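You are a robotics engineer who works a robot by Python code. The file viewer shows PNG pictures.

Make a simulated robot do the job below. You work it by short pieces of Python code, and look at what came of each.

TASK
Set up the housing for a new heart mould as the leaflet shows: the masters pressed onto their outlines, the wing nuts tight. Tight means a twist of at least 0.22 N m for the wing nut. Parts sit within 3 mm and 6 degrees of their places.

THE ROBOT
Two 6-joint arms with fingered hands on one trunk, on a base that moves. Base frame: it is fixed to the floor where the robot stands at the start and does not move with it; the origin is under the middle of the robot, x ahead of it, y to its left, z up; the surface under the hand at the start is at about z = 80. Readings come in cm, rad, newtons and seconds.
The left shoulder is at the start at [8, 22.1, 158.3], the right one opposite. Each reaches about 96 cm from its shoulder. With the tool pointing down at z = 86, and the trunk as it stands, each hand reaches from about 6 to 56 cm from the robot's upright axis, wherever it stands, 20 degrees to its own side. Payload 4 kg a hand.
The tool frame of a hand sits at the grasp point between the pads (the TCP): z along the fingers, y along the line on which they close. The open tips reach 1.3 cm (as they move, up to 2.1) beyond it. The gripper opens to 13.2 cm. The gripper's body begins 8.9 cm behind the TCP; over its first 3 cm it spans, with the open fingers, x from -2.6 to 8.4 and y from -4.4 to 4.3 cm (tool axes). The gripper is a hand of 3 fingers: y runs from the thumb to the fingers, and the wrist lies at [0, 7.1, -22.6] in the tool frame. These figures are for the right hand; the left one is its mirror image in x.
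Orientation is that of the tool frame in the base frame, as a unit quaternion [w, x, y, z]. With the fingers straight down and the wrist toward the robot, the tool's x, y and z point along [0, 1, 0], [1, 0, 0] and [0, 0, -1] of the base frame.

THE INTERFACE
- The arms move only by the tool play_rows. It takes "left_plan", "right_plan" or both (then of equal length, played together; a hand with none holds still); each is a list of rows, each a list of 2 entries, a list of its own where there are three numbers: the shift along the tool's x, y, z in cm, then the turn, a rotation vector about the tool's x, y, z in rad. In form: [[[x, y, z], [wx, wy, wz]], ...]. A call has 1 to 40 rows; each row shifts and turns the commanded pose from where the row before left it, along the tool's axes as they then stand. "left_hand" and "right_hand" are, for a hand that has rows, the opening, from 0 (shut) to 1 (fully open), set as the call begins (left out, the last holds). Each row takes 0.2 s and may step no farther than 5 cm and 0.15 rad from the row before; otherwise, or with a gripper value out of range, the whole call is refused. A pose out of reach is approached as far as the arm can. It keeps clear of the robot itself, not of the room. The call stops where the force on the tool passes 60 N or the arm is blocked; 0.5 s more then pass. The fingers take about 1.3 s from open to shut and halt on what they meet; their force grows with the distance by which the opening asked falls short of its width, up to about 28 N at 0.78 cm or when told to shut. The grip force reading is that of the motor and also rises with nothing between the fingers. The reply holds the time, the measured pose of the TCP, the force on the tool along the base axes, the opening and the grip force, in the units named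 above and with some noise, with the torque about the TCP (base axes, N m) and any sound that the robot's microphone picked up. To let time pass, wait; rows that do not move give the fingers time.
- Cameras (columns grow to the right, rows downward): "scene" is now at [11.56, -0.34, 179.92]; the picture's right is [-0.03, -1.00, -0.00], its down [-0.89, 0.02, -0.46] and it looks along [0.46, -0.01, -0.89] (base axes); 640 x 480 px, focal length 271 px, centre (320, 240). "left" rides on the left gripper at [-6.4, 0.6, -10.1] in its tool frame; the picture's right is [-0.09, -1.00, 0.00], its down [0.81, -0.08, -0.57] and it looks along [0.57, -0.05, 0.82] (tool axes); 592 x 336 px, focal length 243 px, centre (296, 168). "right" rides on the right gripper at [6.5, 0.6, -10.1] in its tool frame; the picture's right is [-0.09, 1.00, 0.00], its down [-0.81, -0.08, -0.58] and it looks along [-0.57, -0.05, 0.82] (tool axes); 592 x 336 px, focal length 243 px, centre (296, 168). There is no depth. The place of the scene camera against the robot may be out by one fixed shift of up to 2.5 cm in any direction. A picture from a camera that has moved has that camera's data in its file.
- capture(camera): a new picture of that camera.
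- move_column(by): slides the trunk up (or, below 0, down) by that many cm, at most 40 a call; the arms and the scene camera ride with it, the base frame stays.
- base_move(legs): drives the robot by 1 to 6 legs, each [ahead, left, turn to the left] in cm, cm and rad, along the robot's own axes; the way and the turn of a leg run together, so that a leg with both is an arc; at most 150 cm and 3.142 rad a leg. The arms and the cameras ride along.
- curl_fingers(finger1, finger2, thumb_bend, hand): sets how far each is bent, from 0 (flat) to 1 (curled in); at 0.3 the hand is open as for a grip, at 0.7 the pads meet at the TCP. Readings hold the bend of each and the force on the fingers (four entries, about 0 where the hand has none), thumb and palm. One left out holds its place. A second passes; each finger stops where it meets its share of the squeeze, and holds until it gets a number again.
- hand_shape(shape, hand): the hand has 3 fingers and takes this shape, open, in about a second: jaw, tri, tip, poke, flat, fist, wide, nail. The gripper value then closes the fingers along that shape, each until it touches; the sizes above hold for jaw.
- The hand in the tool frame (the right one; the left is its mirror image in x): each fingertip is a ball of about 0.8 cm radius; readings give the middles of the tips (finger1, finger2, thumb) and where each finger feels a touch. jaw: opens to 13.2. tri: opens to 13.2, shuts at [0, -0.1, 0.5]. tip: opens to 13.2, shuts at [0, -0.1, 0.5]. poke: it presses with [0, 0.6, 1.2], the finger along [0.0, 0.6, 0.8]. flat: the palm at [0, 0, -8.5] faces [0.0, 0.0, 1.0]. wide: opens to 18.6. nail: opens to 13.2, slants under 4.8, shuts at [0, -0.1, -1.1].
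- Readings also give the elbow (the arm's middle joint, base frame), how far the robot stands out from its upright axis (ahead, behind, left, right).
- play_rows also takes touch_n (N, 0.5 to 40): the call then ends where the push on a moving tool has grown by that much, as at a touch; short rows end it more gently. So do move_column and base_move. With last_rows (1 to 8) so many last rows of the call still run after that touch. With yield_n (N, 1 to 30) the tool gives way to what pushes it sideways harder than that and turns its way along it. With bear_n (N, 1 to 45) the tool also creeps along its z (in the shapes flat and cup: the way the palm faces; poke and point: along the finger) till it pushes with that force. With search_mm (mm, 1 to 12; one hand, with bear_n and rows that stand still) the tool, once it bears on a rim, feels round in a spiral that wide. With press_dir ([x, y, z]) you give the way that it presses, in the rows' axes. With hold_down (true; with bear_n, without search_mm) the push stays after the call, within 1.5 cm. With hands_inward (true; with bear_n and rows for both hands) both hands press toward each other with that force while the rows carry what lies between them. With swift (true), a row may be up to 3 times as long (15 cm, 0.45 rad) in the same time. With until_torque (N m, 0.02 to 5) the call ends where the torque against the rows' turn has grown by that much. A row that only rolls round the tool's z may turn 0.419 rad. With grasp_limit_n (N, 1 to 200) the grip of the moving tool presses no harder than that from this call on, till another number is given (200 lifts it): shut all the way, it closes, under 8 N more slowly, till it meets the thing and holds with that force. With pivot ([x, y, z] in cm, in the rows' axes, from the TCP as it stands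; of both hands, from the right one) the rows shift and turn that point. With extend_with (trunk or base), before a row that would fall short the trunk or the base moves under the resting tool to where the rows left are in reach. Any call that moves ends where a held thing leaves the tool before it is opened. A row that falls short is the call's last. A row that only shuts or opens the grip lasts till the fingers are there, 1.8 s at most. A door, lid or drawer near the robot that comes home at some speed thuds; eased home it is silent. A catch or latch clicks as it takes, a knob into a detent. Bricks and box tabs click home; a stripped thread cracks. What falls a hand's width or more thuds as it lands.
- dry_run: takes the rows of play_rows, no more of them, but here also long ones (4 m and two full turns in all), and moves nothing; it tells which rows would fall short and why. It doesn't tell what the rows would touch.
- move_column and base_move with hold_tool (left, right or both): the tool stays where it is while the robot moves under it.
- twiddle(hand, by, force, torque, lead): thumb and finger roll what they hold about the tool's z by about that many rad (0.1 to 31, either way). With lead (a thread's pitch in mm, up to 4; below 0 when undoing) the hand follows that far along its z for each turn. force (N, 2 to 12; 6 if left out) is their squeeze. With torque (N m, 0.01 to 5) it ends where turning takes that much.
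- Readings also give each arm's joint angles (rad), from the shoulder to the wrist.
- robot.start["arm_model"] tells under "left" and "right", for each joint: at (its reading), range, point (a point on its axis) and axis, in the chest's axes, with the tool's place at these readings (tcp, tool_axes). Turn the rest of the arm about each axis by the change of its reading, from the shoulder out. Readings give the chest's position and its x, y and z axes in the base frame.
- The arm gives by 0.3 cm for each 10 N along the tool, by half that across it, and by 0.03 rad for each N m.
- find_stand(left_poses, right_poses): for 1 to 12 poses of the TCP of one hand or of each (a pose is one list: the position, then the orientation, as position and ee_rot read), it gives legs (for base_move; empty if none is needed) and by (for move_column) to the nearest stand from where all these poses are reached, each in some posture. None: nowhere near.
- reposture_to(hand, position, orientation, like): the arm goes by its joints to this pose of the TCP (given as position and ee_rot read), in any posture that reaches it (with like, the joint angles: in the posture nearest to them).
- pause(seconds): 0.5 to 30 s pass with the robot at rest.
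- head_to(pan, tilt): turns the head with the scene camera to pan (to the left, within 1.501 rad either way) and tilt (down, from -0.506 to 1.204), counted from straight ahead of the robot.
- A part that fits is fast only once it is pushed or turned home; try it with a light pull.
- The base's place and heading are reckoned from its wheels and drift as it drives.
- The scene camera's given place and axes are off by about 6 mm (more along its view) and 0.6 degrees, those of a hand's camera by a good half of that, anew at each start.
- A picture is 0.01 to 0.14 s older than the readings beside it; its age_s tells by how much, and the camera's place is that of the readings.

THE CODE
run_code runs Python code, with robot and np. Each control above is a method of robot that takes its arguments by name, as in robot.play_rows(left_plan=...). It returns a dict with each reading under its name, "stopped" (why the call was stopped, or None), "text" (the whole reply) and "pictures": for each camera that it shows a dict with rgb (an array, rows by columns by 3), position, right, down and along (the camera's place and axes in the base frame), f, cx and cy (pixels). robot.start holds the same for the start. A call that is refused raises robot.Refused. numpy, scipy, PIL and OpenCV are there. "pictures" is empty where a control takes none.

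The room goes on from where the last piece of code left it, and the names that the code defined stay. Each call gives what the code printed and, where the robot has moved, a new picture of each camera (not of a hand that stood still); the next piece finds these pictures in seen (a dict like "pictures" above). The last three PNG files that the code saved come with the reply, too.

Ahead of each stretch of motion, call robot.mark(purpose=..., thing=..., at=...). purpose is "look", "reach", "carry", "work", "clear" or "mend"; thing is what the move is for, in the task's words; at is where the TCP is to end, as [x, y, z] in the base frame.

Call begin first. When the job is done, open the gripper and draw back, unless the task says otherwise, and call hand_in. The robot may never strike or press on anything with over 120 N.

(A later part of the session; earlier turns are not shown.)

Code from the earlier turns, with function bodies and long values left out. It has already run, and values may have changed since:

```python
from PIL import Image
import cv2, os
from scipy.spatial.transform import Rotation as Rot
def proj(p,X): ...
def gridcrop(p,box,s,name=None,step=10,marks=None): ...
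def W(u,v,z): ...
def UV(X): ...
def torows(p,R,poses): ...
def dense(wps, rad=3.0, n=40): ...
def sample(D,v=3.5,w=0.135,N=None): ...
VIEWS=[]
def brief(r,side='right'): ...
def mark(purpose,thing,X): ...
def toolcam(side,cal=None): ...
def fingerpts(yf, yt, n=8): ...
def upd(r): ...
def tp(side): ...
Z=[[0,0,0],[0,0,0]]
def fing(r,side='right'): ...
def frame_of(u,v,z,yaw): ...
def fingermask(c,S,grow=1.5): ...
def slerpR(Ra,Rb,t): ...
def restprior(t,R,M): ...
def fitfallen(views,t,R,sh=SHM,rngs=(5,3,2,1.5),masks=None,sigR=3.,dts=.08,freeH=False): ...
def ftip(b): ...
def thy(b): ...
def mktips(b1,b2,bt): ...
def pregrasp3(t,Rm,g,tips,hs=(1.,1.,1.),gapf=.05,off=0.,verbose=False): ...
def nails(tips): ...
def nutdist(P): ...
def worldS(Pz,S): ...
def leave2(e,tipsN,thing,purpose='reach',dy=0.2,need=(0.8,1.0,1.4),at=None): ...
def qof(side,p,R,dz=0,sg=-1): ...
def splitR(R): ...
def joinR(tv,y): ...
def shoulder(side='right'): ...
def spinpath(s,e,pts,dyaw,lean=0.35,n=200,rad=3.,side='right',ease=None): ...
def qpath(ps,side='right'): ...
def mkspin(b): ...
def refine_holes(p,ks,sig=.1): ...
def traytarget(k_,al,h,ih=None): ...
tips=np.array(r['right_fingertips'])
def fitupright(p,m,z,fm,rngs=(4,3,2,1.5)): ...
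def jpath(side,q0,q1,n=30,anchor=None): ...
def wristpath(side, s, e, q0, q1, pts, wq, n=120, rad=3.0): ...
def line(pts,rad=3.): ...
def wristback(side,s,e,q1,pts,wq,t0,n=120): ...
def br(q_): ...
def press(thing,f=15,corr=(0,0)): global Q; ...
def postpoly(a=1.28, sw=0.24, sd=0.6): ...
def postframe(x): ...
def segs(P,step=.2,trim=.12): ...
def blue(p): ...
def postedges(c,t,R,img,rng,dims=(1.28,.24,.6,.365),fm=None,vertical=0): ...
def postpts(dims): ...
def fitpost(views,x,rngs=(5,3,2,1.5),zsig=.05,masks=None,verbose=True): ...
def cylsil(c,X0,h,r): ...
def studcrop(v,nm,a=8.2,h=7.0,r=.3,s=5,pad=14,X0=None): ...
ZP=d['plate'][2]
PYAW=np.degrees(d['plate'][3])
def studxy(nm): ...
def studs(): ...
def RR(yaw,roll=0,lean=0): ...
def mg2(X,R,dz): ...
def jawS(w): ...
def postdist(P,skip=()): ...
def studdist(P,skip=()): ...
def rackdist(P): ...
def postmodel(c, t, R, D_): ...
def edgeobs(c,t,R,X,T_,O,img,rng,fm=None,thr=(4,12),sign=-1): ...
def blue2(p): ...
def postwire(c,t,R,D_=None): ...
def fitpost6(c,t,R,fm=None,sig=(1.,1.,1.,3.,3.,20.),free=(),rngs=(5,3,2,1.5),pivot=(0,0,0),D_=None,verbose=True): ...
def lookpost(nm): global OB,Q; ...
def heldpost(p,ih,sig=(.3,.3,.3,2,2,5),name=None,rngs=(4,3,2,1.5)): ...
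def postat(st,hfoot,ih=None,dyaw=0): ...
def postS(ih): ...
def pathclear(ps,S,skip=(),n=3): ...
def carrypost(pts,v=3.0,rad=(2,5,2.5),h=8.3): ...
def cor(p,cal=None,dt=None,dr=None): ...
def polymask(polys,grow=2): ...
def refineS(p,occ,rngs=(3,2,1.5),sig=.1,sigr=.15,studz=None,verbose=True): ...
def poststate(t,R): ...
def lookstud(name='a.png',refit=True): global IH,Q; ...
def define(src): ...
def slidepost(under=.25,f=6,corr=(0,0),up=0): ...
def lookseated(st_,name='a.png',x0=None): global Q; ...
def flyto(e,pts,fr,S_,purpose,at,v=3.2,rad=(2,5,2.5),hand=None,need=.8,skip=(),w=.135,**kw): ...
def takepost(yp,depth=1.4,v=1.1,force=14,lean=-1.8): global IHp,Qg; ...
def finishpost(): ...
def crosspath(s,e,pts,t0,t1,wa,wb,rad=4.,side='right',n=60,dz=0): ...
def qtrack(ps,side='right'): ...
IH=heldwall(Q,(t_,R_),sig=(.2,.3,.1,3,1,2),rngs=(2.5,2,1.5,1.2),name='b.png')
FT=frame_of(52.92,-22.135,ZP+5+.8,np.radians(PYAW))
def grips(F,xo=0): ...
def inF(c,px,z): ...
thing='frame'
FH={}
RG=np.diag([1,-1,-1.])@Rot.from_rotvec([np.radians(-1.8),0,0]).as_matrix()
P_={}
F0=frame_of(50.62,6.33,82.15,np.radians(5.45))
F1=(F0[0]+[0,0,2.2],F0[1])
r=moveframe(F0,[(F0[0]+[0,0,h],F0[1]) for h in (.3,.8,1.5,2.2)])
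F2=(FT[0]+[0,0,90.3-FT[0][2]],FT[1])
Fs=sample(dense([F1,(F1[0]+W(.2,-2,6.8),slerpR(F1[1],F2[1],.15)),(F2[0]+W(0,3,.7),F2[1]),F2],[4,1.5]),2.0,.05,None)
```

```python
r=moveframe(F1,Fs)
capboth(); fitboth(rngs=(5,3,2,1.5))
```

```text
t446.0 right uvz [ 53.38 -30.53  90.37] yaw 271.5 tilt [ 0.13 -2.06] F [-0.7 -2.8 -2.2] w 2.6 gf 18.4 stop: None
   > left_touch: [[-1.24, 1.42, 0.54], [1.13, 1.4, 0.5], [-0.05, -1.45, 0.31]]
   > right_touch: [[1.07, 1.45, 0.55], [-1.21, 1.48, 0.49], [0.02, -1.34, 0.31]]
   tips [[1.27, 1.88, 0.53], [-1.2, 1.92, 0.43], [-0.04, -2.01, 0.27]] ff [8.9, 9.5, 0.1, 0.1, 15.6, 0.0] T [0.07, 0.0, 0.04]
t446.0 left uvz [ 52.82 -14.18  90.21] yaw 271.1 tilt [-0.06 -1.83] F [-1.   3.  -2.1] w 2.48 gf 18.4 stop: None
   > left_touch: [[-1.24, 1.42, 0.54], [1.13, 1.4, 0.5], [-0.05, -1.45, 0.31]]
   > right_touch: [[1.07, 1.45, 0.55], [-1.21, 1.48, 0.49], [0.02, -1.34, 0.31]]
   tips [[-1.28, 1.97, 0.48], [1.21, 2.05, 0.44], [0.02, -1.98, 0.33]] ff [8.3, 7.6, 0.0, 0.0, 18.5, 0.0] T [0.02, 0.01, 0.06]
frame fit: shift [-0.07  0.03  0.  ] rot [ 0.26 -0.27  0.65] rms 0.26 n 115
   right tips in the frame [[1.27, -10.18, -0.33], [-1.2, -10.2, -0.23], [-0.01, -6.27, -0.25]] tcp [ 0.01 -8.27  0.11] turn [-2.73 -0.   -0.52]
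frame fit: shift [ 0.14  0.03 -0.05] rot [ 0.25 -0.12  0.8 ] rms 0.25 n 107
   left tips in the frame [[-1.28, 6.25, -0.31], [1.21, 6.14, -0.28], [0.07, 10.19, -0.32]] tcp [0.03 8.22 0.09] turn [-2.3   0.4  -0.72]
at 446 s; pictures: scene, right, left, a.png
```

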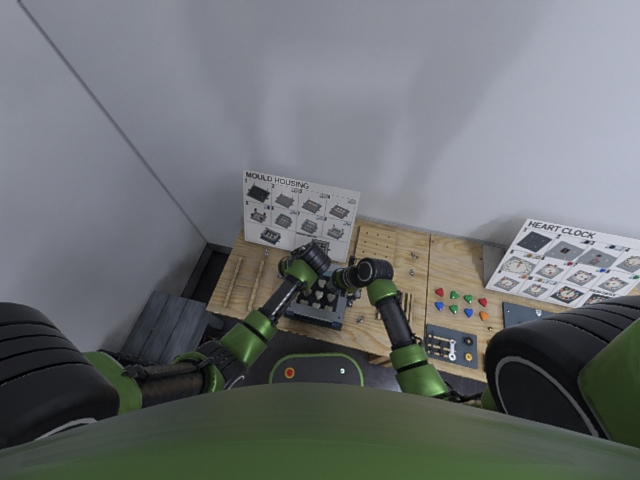

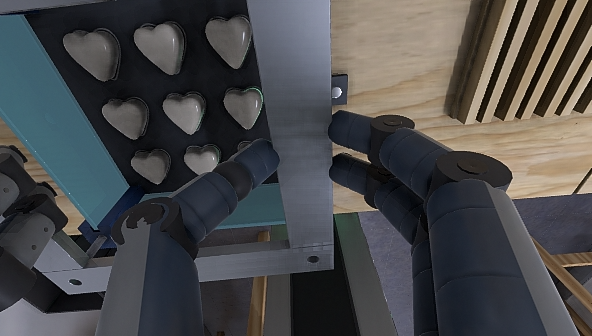

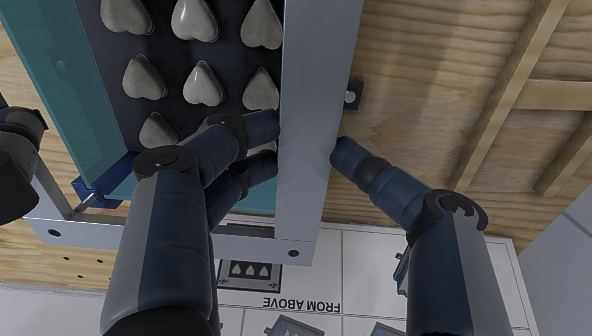

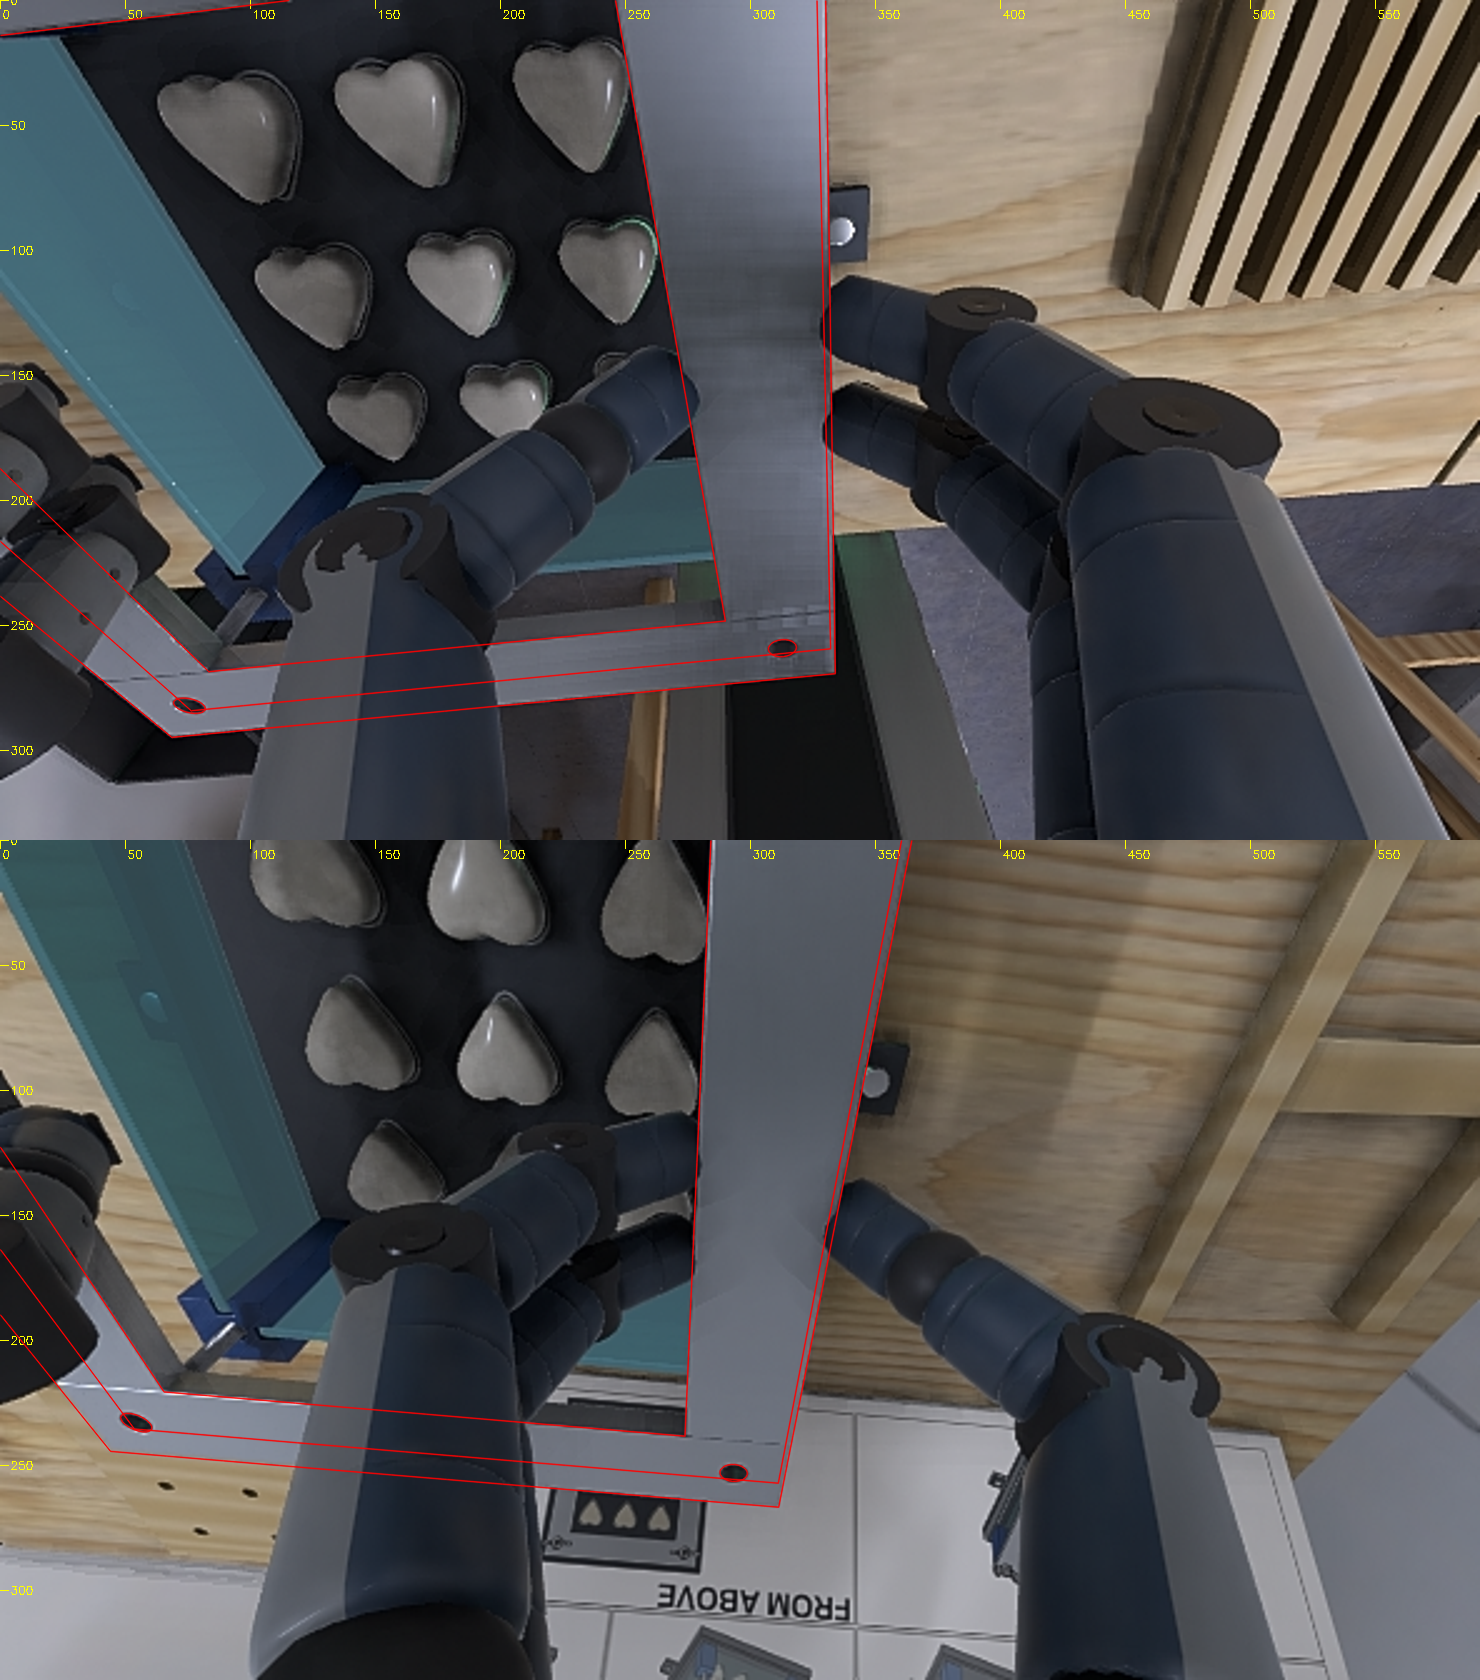

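```python
define('''
def studpts(top,r=.3,ch=.07):
    th=np.linspace(0,2*np.pi,36,endpoint=False); C=np.c_[np.cos(th),np.sin(th),0*th]
    return np.vstack([top+C*(r-ch),top+C*r-[0,0,ch]]+[top+C*r-[0,0,h] for h in (.5,1.,1.5)])
def hullsamp(uv,step=1.):
    h=cv2.convexHull(uv.astype(np.float32),returnPoints=False)[:,0]; out=[]; ctr=uv[h].mean(0)
    for i,j in zip(h,np.roll(h,-1)):
        L=np.linalg.norm(uv[j]-uv[i])
        if L<1e-3 or min(i,j)>=144 : continue
        n=np.array([uv[j,1]-uv[i,1],uv[i,0]-uv[j,0]])/L; n*=np.sign(n@(uv[i]-ctr)); k=max(int(L/step),1)
        for a in (np.arange(k)+.5)/k: out.append((i,j,a,*n,min(L/k,1)))
    return np.array(out)
def fitstud(k,views,x0=None,rngs=(2,1.5,1.2),show=None):
    x=np.r_[studxy(k),ZSTUD] if x0 is None else np.array(x0)
    for rng in rngs:
        obs=[]
        for c,fm in views:
            uv=proj(c,studpts(W(*x))); o=hullsamp(uv); i,j=o[:,0].astype(int),o[:,1].astype(int); a=o[:,2:3]; pts=uv[i]*(1-a)+uv[j]*a; n=o[:,3:5]
            ok=(pts[:,1]>3)&(pts[:,1]<333)&(pts[:,0]>3)&(pts[:,0]<589); pts=np.where(ok[:,None],pts,50.); tt_,gs=coledge(c['rgb'],pts,n,rng,None); e=pts+n*tt_[:,None]; w=np.clip((gs-8)/15,0,1)*ok*np.sqrt(o[:,5])*(samp(fm,e)<.1); obs.append((i,j,a,n,e,w))
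        def f(y):
            out=[]
            for (c,fm),(i,j,a,n,e,w) in zip(views,obs): uv=proj(c,studpts(W(*y[:3]),.3+y[3])); out.append(((uv[i]*(1-a)+uv[j]*a-e)*n).sum(1)*w*.5)
            return np.r_[np.concatenate(out),(y[2]-ZSTUD)/.15*.3]
        o=least_squares(f,np.r_[x,0],loss='soft_l1',f_scale=.2); x=o.x[:3]
    print(k,(x[:2]-studxy(k)).round(3),'top %.2f r %.3f'%(x[2],.3+o.x[3]),'rms %.2f'%np.sqrt((o.fun**2).mean()),len(o.fun)); return x
''')
def wm(i):
    p=VIEWS[i]; ih=heldwall(p,IHs[i//1] if False else IH,rngs=(5,3,2)) if False else None
    m=np.zeros((336,592),np.float32); cv2.fillPoly(m,[np.array([(279,34),(296,34),(304,54),(321,284),(306,284),(296,200)],np.int32)],1); return np.maximum(m,fingermask(toolcam('right'),fingerpts(.85,.8,12),3))
M_=wm(139); ST_={}
for k,ids in (('BL',[139,140,141,142,143]),('BR',[149,150,151,152]),('BR',[167,168,169,170]),('FR',[158,159,160,161])):
    ST_[k,ids[0]]=fitstud(k,[(cor(VIEWS[i]),M_) for i in ids])
for k,ids in (('BR',[149,150,151,152,167,168,169,170]),('BL',[139,140,141,142,143,149,158,159,160,161]),('FR',[158,159,160,161,167,168,169,170]),('FL',[149,150,151,152,167])):
    ST_[k]=fitstud(k,[(cor(VIEWS[i]),M_) for i in ids])
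```

```text
BL [0.034 0.031] top 88.90 r 0.298 rms 0.13 137
BR [0.025 0.005] top 88.80 r 0.299 rms 0.13 109
BR [0.048 0.003] top 88.80 r 0.301 rms 0.11 111
FR [0.035 0.011] top 88.85 r 0.297 rms 0.13 112
BR [0.045 0.008] top 88.84 r 0.299 rms 0.15 216
BL [0.029 0.029] top 88.86 r 0.299 rms 0.08 406
FR [0.035 0.011] top 88.85 r 0.297 rms 0.06 480
FL [-0.184 -0.535] top 88.81 r 0.300 rms 0.00 251
at 446 s; pictures: none, as the robot has not moved
```

```python
FT=frame_of(52.92+.035,-22.135+.015,ZP+5+.8,np.radians(PYAW)); ZSTUD=88.85
define('''
def framemask(c,t,R,g=2):
    m=np.zeros((336,592),np.float32); a,b,h=FD['a'],FD['b'],FD['h']
    for (x0,x1,y0,y1) in ((-a,a,b,a),(-a,a,-a,-b),(b,a,-a,a),(-a,-b,-a,a)):
        P=t+np.array([(x,y,z) for x in np.linspace(x0,x1,12) for y in np.linspace(y0,y1,12) for z in (0,-h)])@R.T; P=P[(P-c['position'])@c['along']>1.5]
        if len(P)>3: m=np.maximum(m,polymask([np.clip(cv2.convexHull(proj(c,P).astype(np.float32))[:,0],-3000,3000)],g))
    return m
def holeoffs(F):
    return {k:((F[0]+F[1]@np.array([x*8.2,y*8.2,-.8])-(FT[0]*[1,1,0]+FT[1]@np.array([x*8.2,y*8.2,0])+[0,0,ZSTUD]))@FT[1]).round(2).tolist() for k,(x,y) in dict(FL=(-1,1),FR=(-1,-1),BL=(1,1),BR=(1,-1)).items()}
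def framestate():
    global FW,FN
    FW={}
    for side,p in (('right',QR),('left',QL)):
        occ=np.maximum(np.maximum(ownmask(side),othermask(side)),framemask(toolcam(side),*FH[side])); refineS(p,occ,use=(),sig=.2,sigr=.25,rngs=(4,3,2,1.5)); c=cor(p)
        FW[side]=(c['t']+c['R']@FH[side][0],c['R']@FH[side][1]); print('  ',side,holeoffs(FW[side]))
    FN=((FW['right'][0]+FW['left'][0])/2,slerpR(FW['right'][1],FW['left'][1],.5)); print('   mean',holeoffs(FN),'centre',((FN[0]-FT[0])@FT[1]).round(2),'turn',np.degrees(Rot.from_matrix(FT[1].T@FN[1]).as_rotvec()).round(2))
''')
framestate()
```

```text
view fit: masters 266 studs 0 all 267 rms 0.17 dt [-0.15 -0.14 -0.13] dr [-0.11  0.07 -0.01]
   right {'FL': [-0.16, -0.41, 0.64], 'FR': [0.1, -0.41, 0.48], 'BL': [-0.16, -0.15, 0.63], 'BR': [0.1, -0.15, 0.47]}
view fit: masters 128 studs 0 all 128 rms 0.17 dt [-0.08 -0.01  0.18] dr [-0.06  0.05  0.11]
   left {'FL': [-0.09, -0.4, 0.62], 'FR': [0.15, -0.4, 0.5], 'BL': [-0.09, -0.17, 0.69], 'BR': [0.14, -0.16, 0.57]}
   mean {'FL': [-0.12, -0.4, 0.63], 'FR': [0.12, -0.4, 0.49], 'BL': [-0.13, -0.16, 0.66], 'BR': [0.12, -0.16, 0.52]} centre [-0.   -0.29  2.75] turn [ 0.49 -0.12  0.86]
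at 446 s; pictures: none, as the robot has not moved
```

```python
define('''
def frameat(h): return (FT[0]*[1,1,0]+[0,0,ZSTUD+.8+h],FT[1])
def lerpF(a,b,t): return (a[0]+(b[0]-a[0])*t,slerpR(a[1],b[1],t))
''')
F3=frameat(.27)
r=moveframe(FN,[lerpF(FN,F3,t_) for t_ in (.5,1)],touch_n=4)
capboth(); fitboth(rngs=(4,2.5,1.5)); framestate()
```

```text
t447.0 right uvz [ 53.17 -30.31  90.01] yaw 270.7 tilt [ 0.09 -2.68] F [-1.1 -3.7 -1.6] w 2.6 gf 18.3 stop: None
   > left_touch: [[-1.2, 1.48, 0.59], [1.17, 1.43, 0.53], [-0.03, -1.37, 0.48]]
   > right_touch: [[1.18, 1.37, 0.58], [-1.22, 1.39, 0.49], [-0.05, -1.44, 0.4]]
   tips [[1.27, 1.88, 0.53], [-1.2, 1.92, 0.43], [-0.04, -2.01, 0.27]] ff [9.3, 9.5, 0.1, 0.0, 15.7, 0.0] T [0.02, 0.01, 0.03]
t447.0 left uvz [ 52.94 -13.86  89.87] yaw 270.6 tilt [-0.01 -2.23] F [ 1.   3.4 -2.4] w 2.48 gf 18.2 stop: None
   > left_touch: [[-1.2, 1.48, 0.59], [1.17, 1.43, 0.53], [-0.03, -1.37, 0.48]]
   > right_touch: [[1.18, 1.37, 0.58], [-1.22, 1.39, 0.49], [-0.05, -1.44, 0.4]]
   tips [[-1.28, 1.97, 0.48], [1.21, 2.05, 0.44], [0.02, -1.98, 0.33]] ff [7.7, 7.8, 0.0, 0.0, 18.7, 0.1] T [0.0, -0.02, 0.02]
frame fit: shift [ 0.02 -0.01  0.09] rot [ 0.52 -0.22 -0.25] rms 0.29 n 117
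   right tips in the frame [[1.28, -10.17, -0.33], [-1.19, -10.19, -0.22], [-0.01, -6.27, -0.29]] tcp [ 0.03 -8.26  0.09] turn [-3.25  0.22 -0.27]
frame fit: shift [-0.06  0.   -0.04] rot [ 0.37  0.02 -0.38] rms 0.24 n 107
   left tips in the frame [[-1.26, 6.24, -0.3], [1.23, 6.15, -0.27], [0.07, 10.19, -0.34]] tcp [0.04 8.22 0.08] turn [-2.67  0.36 -0.35]
view fit: masters 275 studs 0 all 277 rms 0.16 dt [-0.13 -0.07 -0.1 ] dr [-0.06  0.08 -0.01]
   right {'FL': [-0.06, 0.03, 0.3], 'FR': [-0.1, 0.03, 0.15], 'BL': [-0.06, -0.01, 0.35], 'BR': [-0.1, -0.01, 0.2]}
view fit: masters 139 studs 0 all 142 rms 0.19 dt [-0.12 -0.03  0.18] dr [-0.08  0.03  0.05]
   left {'FL': [-0.01, 0.03, 0.28], 'FR': [-0.05, 0.03, 0.17], 'BL': [-0.01, -0.01, 0.36], 'BR': [-0.05, -0.01, 0.26]}
   mean {'FL': [-0.04, 0.03, 0.29], 'FR': [-0.07, 0.03, 0.16], 'BL': [-0.04, -0.01, 0.35], 'BR': [-0.07, -0.01, 0.23]} centre [-0.06  0.    2.43] turn [ 0.44 -0.24 -0.13]
at 447 s; pictures: scene, right, left, a.png
```

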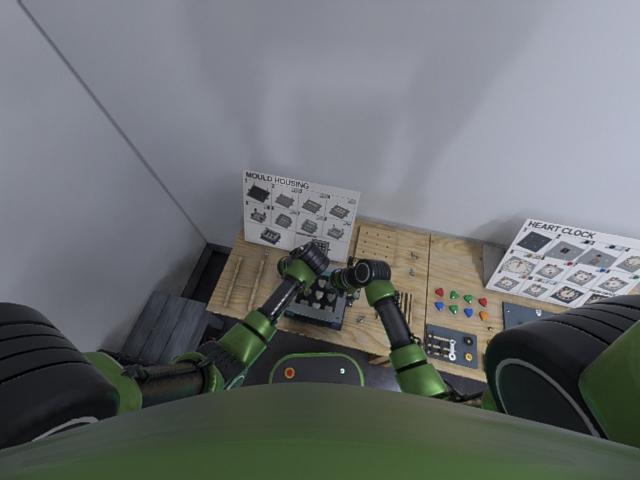

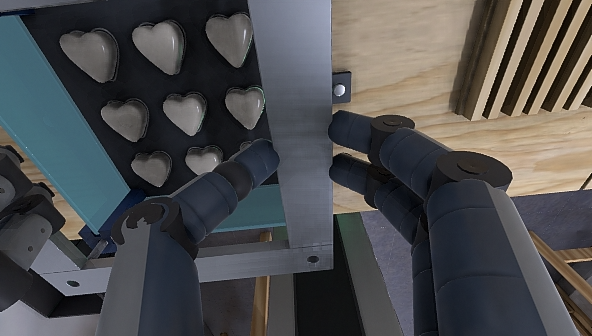

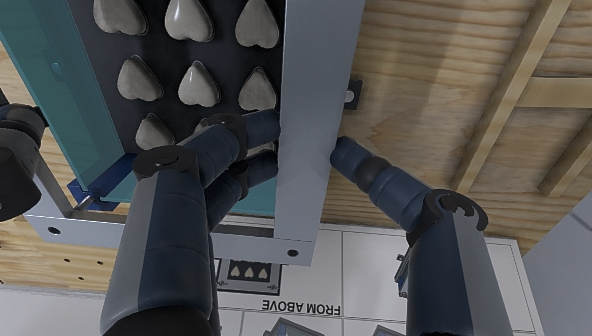

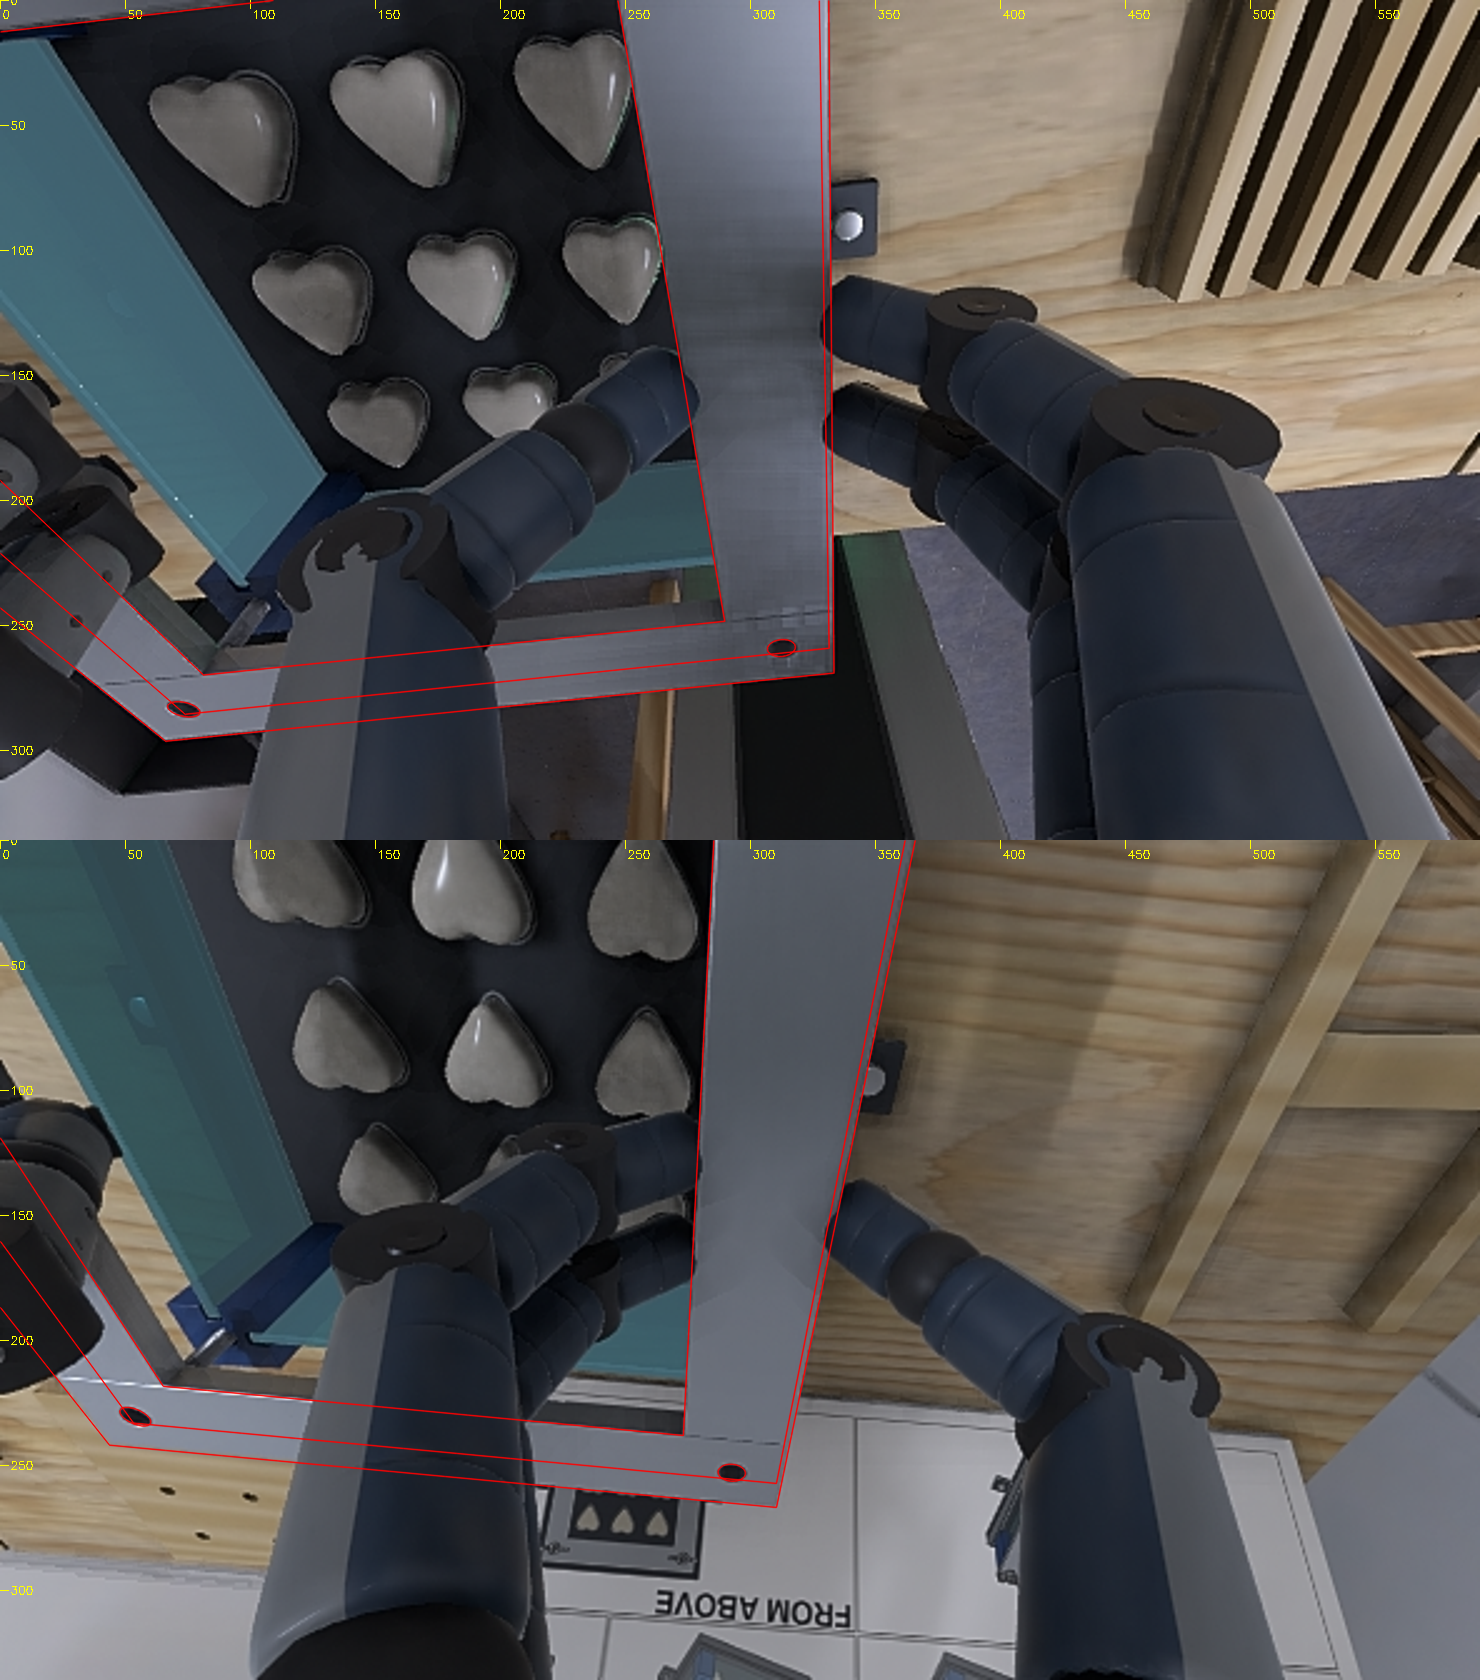

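```python
Rk=FN[1]@Rot.from_rotvec([0,0,np.radians(.1)]).as_matrix(); b=FN[0]+FT[1]@[.05,0,0]; hs=np.r_[.08,.2,.35,.5,.65,.85,1.2,1.6,2.0,2.25,2.4,2.55,2.7]
r=moveframe(FN,[(b-[0,0,h],Rk) for h in hs],touch_n=4)
capboth(); fitboth(rngs=(4,2.5,1.5)); framestate()
```

```text
t450.5 right uvz [ 53.29 -30.32  87.56] yaw 270.6 tilt [ 0.05 -2.63] F [0.2 0.3 0.2] w 2.56 gf 18.1 stop: stopped in row 13 (right hand): the force on the tool changed by as much as was asked; the commanded pose now lies on the row's line, as far along as the tool got
   > left_touch: [[-1.19, 1.37, 0.33], [1.13, 1.39, 0.42], [-0.03, -1.43, 0.38]]
   > right_touch: [[1.23, 1.39, 0.43], [-1.22, 1.4, 0.5], [-0.03, -1.43, 0.29]]
   > stopped in row 13 (right hand): the force on the tool changed by as much as was asked; the commanded pose now lies on the row's line, as far along as the tool got
   tips [[1.27, 1.88, 0.53], [-1.2, 1.92, 0.43], [-0.04, -2.01, 0.27]] ff [7.8, 8.1, 0.0, 0.0, 15.7, 0.1] T [0.05, -0.01, -0.02]
t450.5 left uvz [ 53.06 -14.06  87.34] yaw 270.5 tilt [-0.06 -2.24] F [-0.7  1.8 -1.1] w 2.48 gf 18.7 stop: stopped in row 13 (right hand): the force on the tool changed by as much as was asked; the commanded pose now lies on the row's line, as far along as the tool got
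   > left_touch: [[-1.19, 1.37, 0.33], [1.13, 1.39, 0.42], [-0.03, -1.43, 0.38]]
   > right_touch: [[1.23, 1.39, 0.43], [-1.22, 1.4, 0.5], [-0.03, -1.43, 0.29]]
   > stopped in row 13 (right hand): the force on the tool changed by as much as was asked; the commanded pose now lies on the row's line, as far along as the tool got
   tips [[-1.24, 1.9, 0.48], [1.19, 1.93, 0.54], [0.0, -1.96, 0.38]] ff [8.5, 8.4, 0.0, 0.0, 18.0, 0.0] T [0.04, 0.05, 0.02]
frame fit: shift [ 0.02  0.04 -0.1 ] rot [-0.59  0.35 -0.05] rms 0.32 n 115
   right tips in the frame [[1.27, -10.21, -0.33], [-1.2, -10.23, -0.24], [-0.02, -6.3, -0.26]] tcp [ 0.01 -8.3   0.11] turn [-2.66 -0.14 -0.23]
frame fit: shift [-0.02  0.06  0.07] rot [-0.71  0.07 -0.11] rms 0.30 n 105
   left tips in the frame [[-1.21, 6.25, -0.3], [1.22, 6.21, -0.37], [0.05, 10.11, -0.34]] tcp [0.04 8.16 0.11] turn [-1.97  0.3  -0.24]
view fit: masters 299 studs 0 all 303 rms 0.18 dt [-0.19 -0.08 -0.09] dr [0.01 0.07 0.04]
   right {'FL': [0.04, 0.05, -2.24], 'FR': [-0.03, 0.05, -2.25], 'BL': [0.04, -0.02, -2.3], 'BR': [-0.03, -0.02, -2.31]}
view fit: masters 158 studs 0 all 160 rms 0.19 dt [-0.11  0.1   0.09] dr [-0.01  0.05  0.05]
   left {'FL': [0.12, 0.05, -2.36], 'FR': [0.01, 0.05, -2.28], 'BL': [0.11, -0.06, -2.31], 'BR': [0.01, -0.06, -2.23]}
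   mean {'FL': [0.08, 0.05, -2.3], 'FR': [-0.01, 0.05, -2.26], 'BL': [0.08, -0.04, -2.3], 'BR': [-0.01, -0.04, -2.27]} centre [ 0.04  0.01 -0.11] turn [-0.12  0.01 -0.3 ]
at 450 s; pictures: scene, right, left, a.png
```

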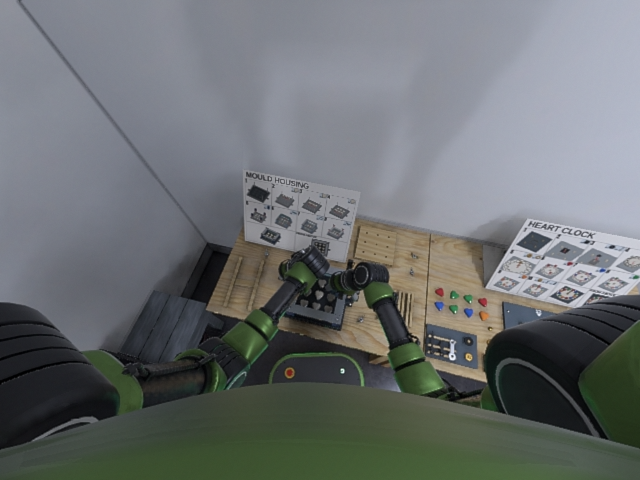

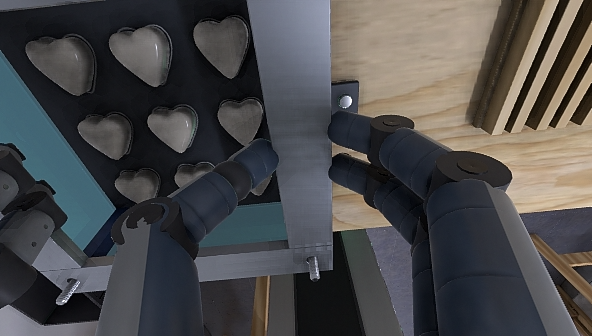

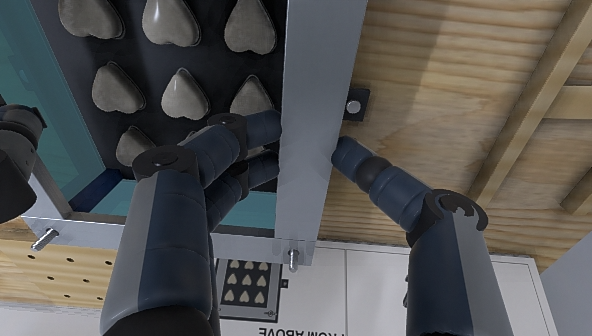

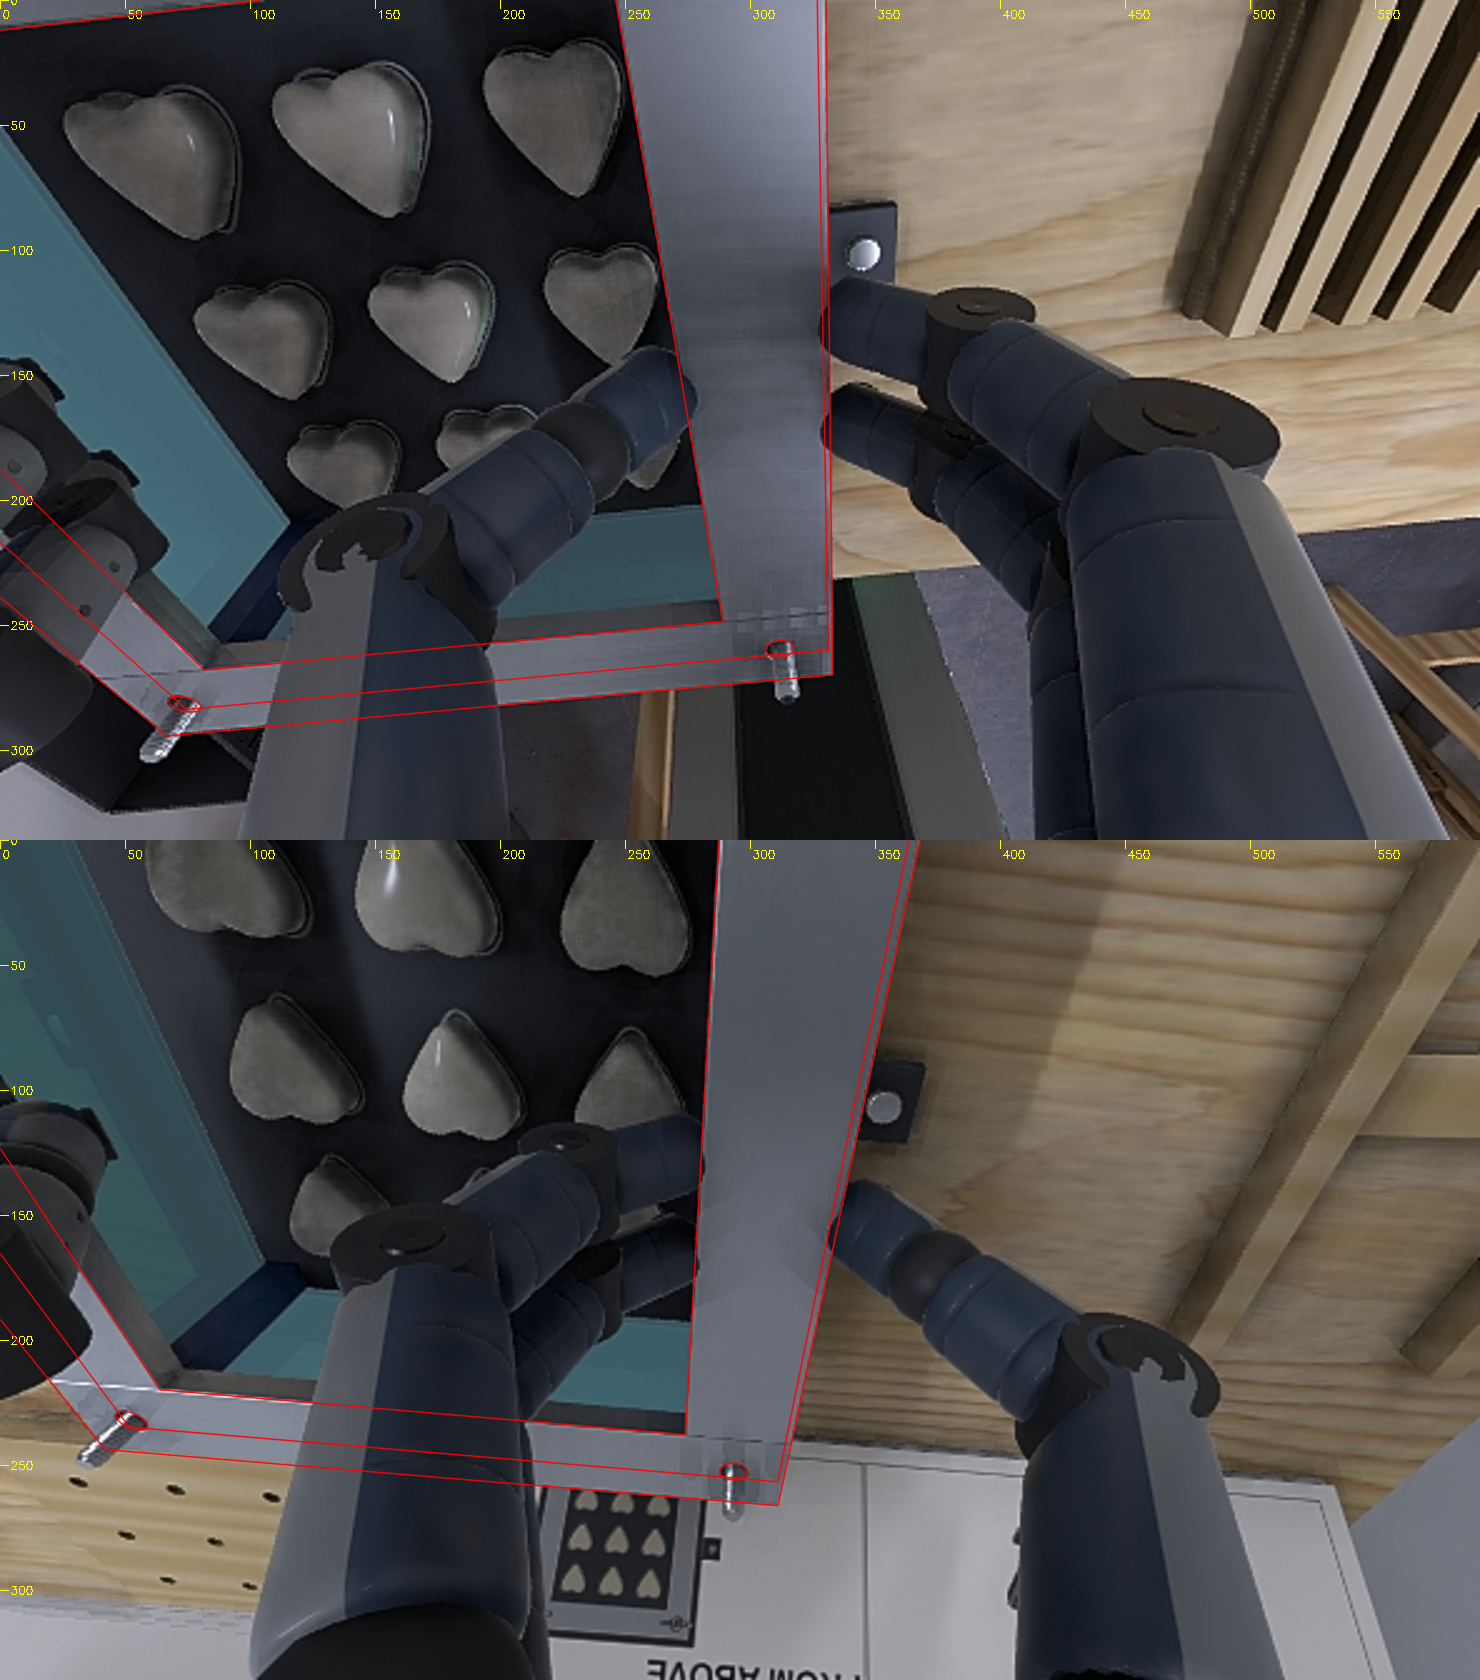

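```python
NUT0={'A':(48.5,-39),'B':(71.5,-54.5),'C':(78,-54.5),'D':(64,2)}
def bestviews(u,v,n=12):
    out=[]
    for i,p in enumerate(VIEWS):
        if p['cam']=='scene': continue
        c=cor(p); X=W(u,v,80.7); dpt=(X-c['position'])@c['along']
        if dpt<3: continue
        px=proj(c,X)
        if 22<px[0]<570 and 22<px[1]<314: out.append((dpt,i,px))
    return sorted(out,key=lambda a:a[0])[:n]
rows_=[]
for k,(u,v) in NUT0.items():
    ims=[]
    for dpt,i,px in bestviews(u,v,24):
        h=int(243*2.6/dpt); x,y=px.astype(int); im=np.array(Image.fromarray(VIEWS[i]['rgb']).crop((x-h,y-h,x+h,y+h)).resize((150,150),Image.BICUBIC)); cv2.putText(im,str(i),(2,12),0,.45,(255,255,0),1); ims.append(im)
    ims+= [np.zeros((150,150,3),np.uint8)]*(24-len(ims)); rows_+= [np.hstack(ims[:12]),np.hstack(ims[12:])]
Image.fromarray(np.vstack(rows_)).save('a.png')
```

```text
at 450 s; pictures: a.png
```

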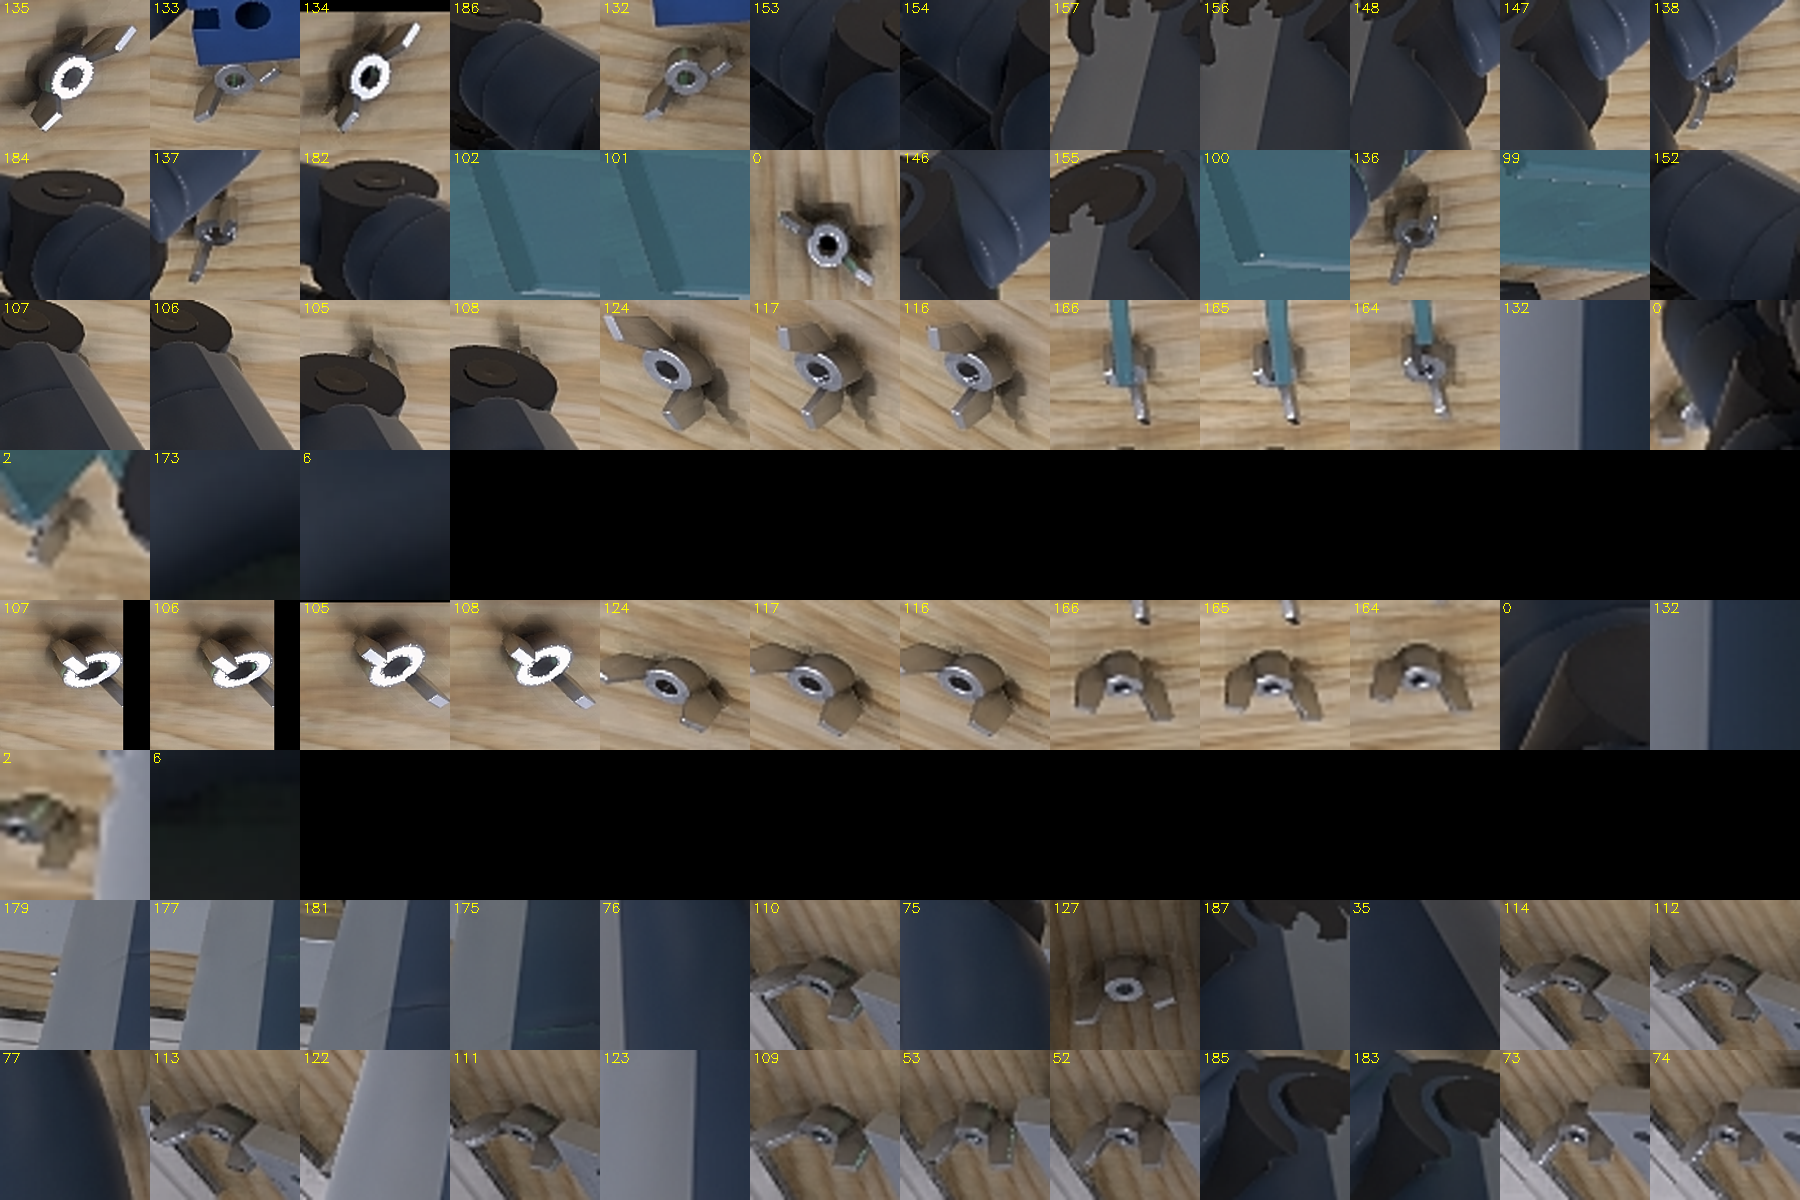

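```python
sel=[('A',135),('A',134),('A',132),('B',124),('B',116),('C',124),('C',105),('C',166)]; ims=[]
for k,i in sel:
    c=cor(VIEWS[i]); X=W(*NUT0[k],80.9); dpt=(X-c['position'])@c['along']; h=int(243*2.9/dpt); x,y=proj(c,X).astype(int)
    im=gridcrop(VIEWS[i],(x-h,y-h,x+h,y+h),450/(2*h),None,step=10); im=cv2.resize(im,(450,450)); cv2.putText(im,k+str(i),(380,440),0,.6,(255,255,0),1); ims.append(im)
Image.fromarray(np.vstack([np.hstack(ims[:4]),np.hstack(ims[4:])])).save('a.png')
# thread: rectified views of studs
ims=[]
for k,i in (('FR',135),('FR',134),('BR',131),('BL',127),('BR',116),('BR',124),('FL',123),('FR',153)):
    c=cor(VIEWS[i]); b_=W(*studxy(k),0); v_=c['position']-b_; v_[2]=0; v_/=np.linalg.norm(v_); sdv=np.array([-v_[1],v_[0],0]); zs=np.linspace(89.1,85.6,700); xs=np.linspace(-.45,.45,180); dd=np.sqrt(np.clip(.09-xs**2,0,None))
    X=b_+zs[:,None,None]*[0,0,1.]+xs[None,:,None]*sdv+dd[None,:,None]*v_; uv=proj(c,X).astype(np.float32); ims.append(cv2.remap(VIEWS[i]['rgb'],uv[...,0]-.5,uv[...,1]-.5,cv2.INTER_CUBIC))
Image.fromarray(np.hstack(ims)).save('b.png')
```

```text
at 450 s; pictures: a.png, b.png
```

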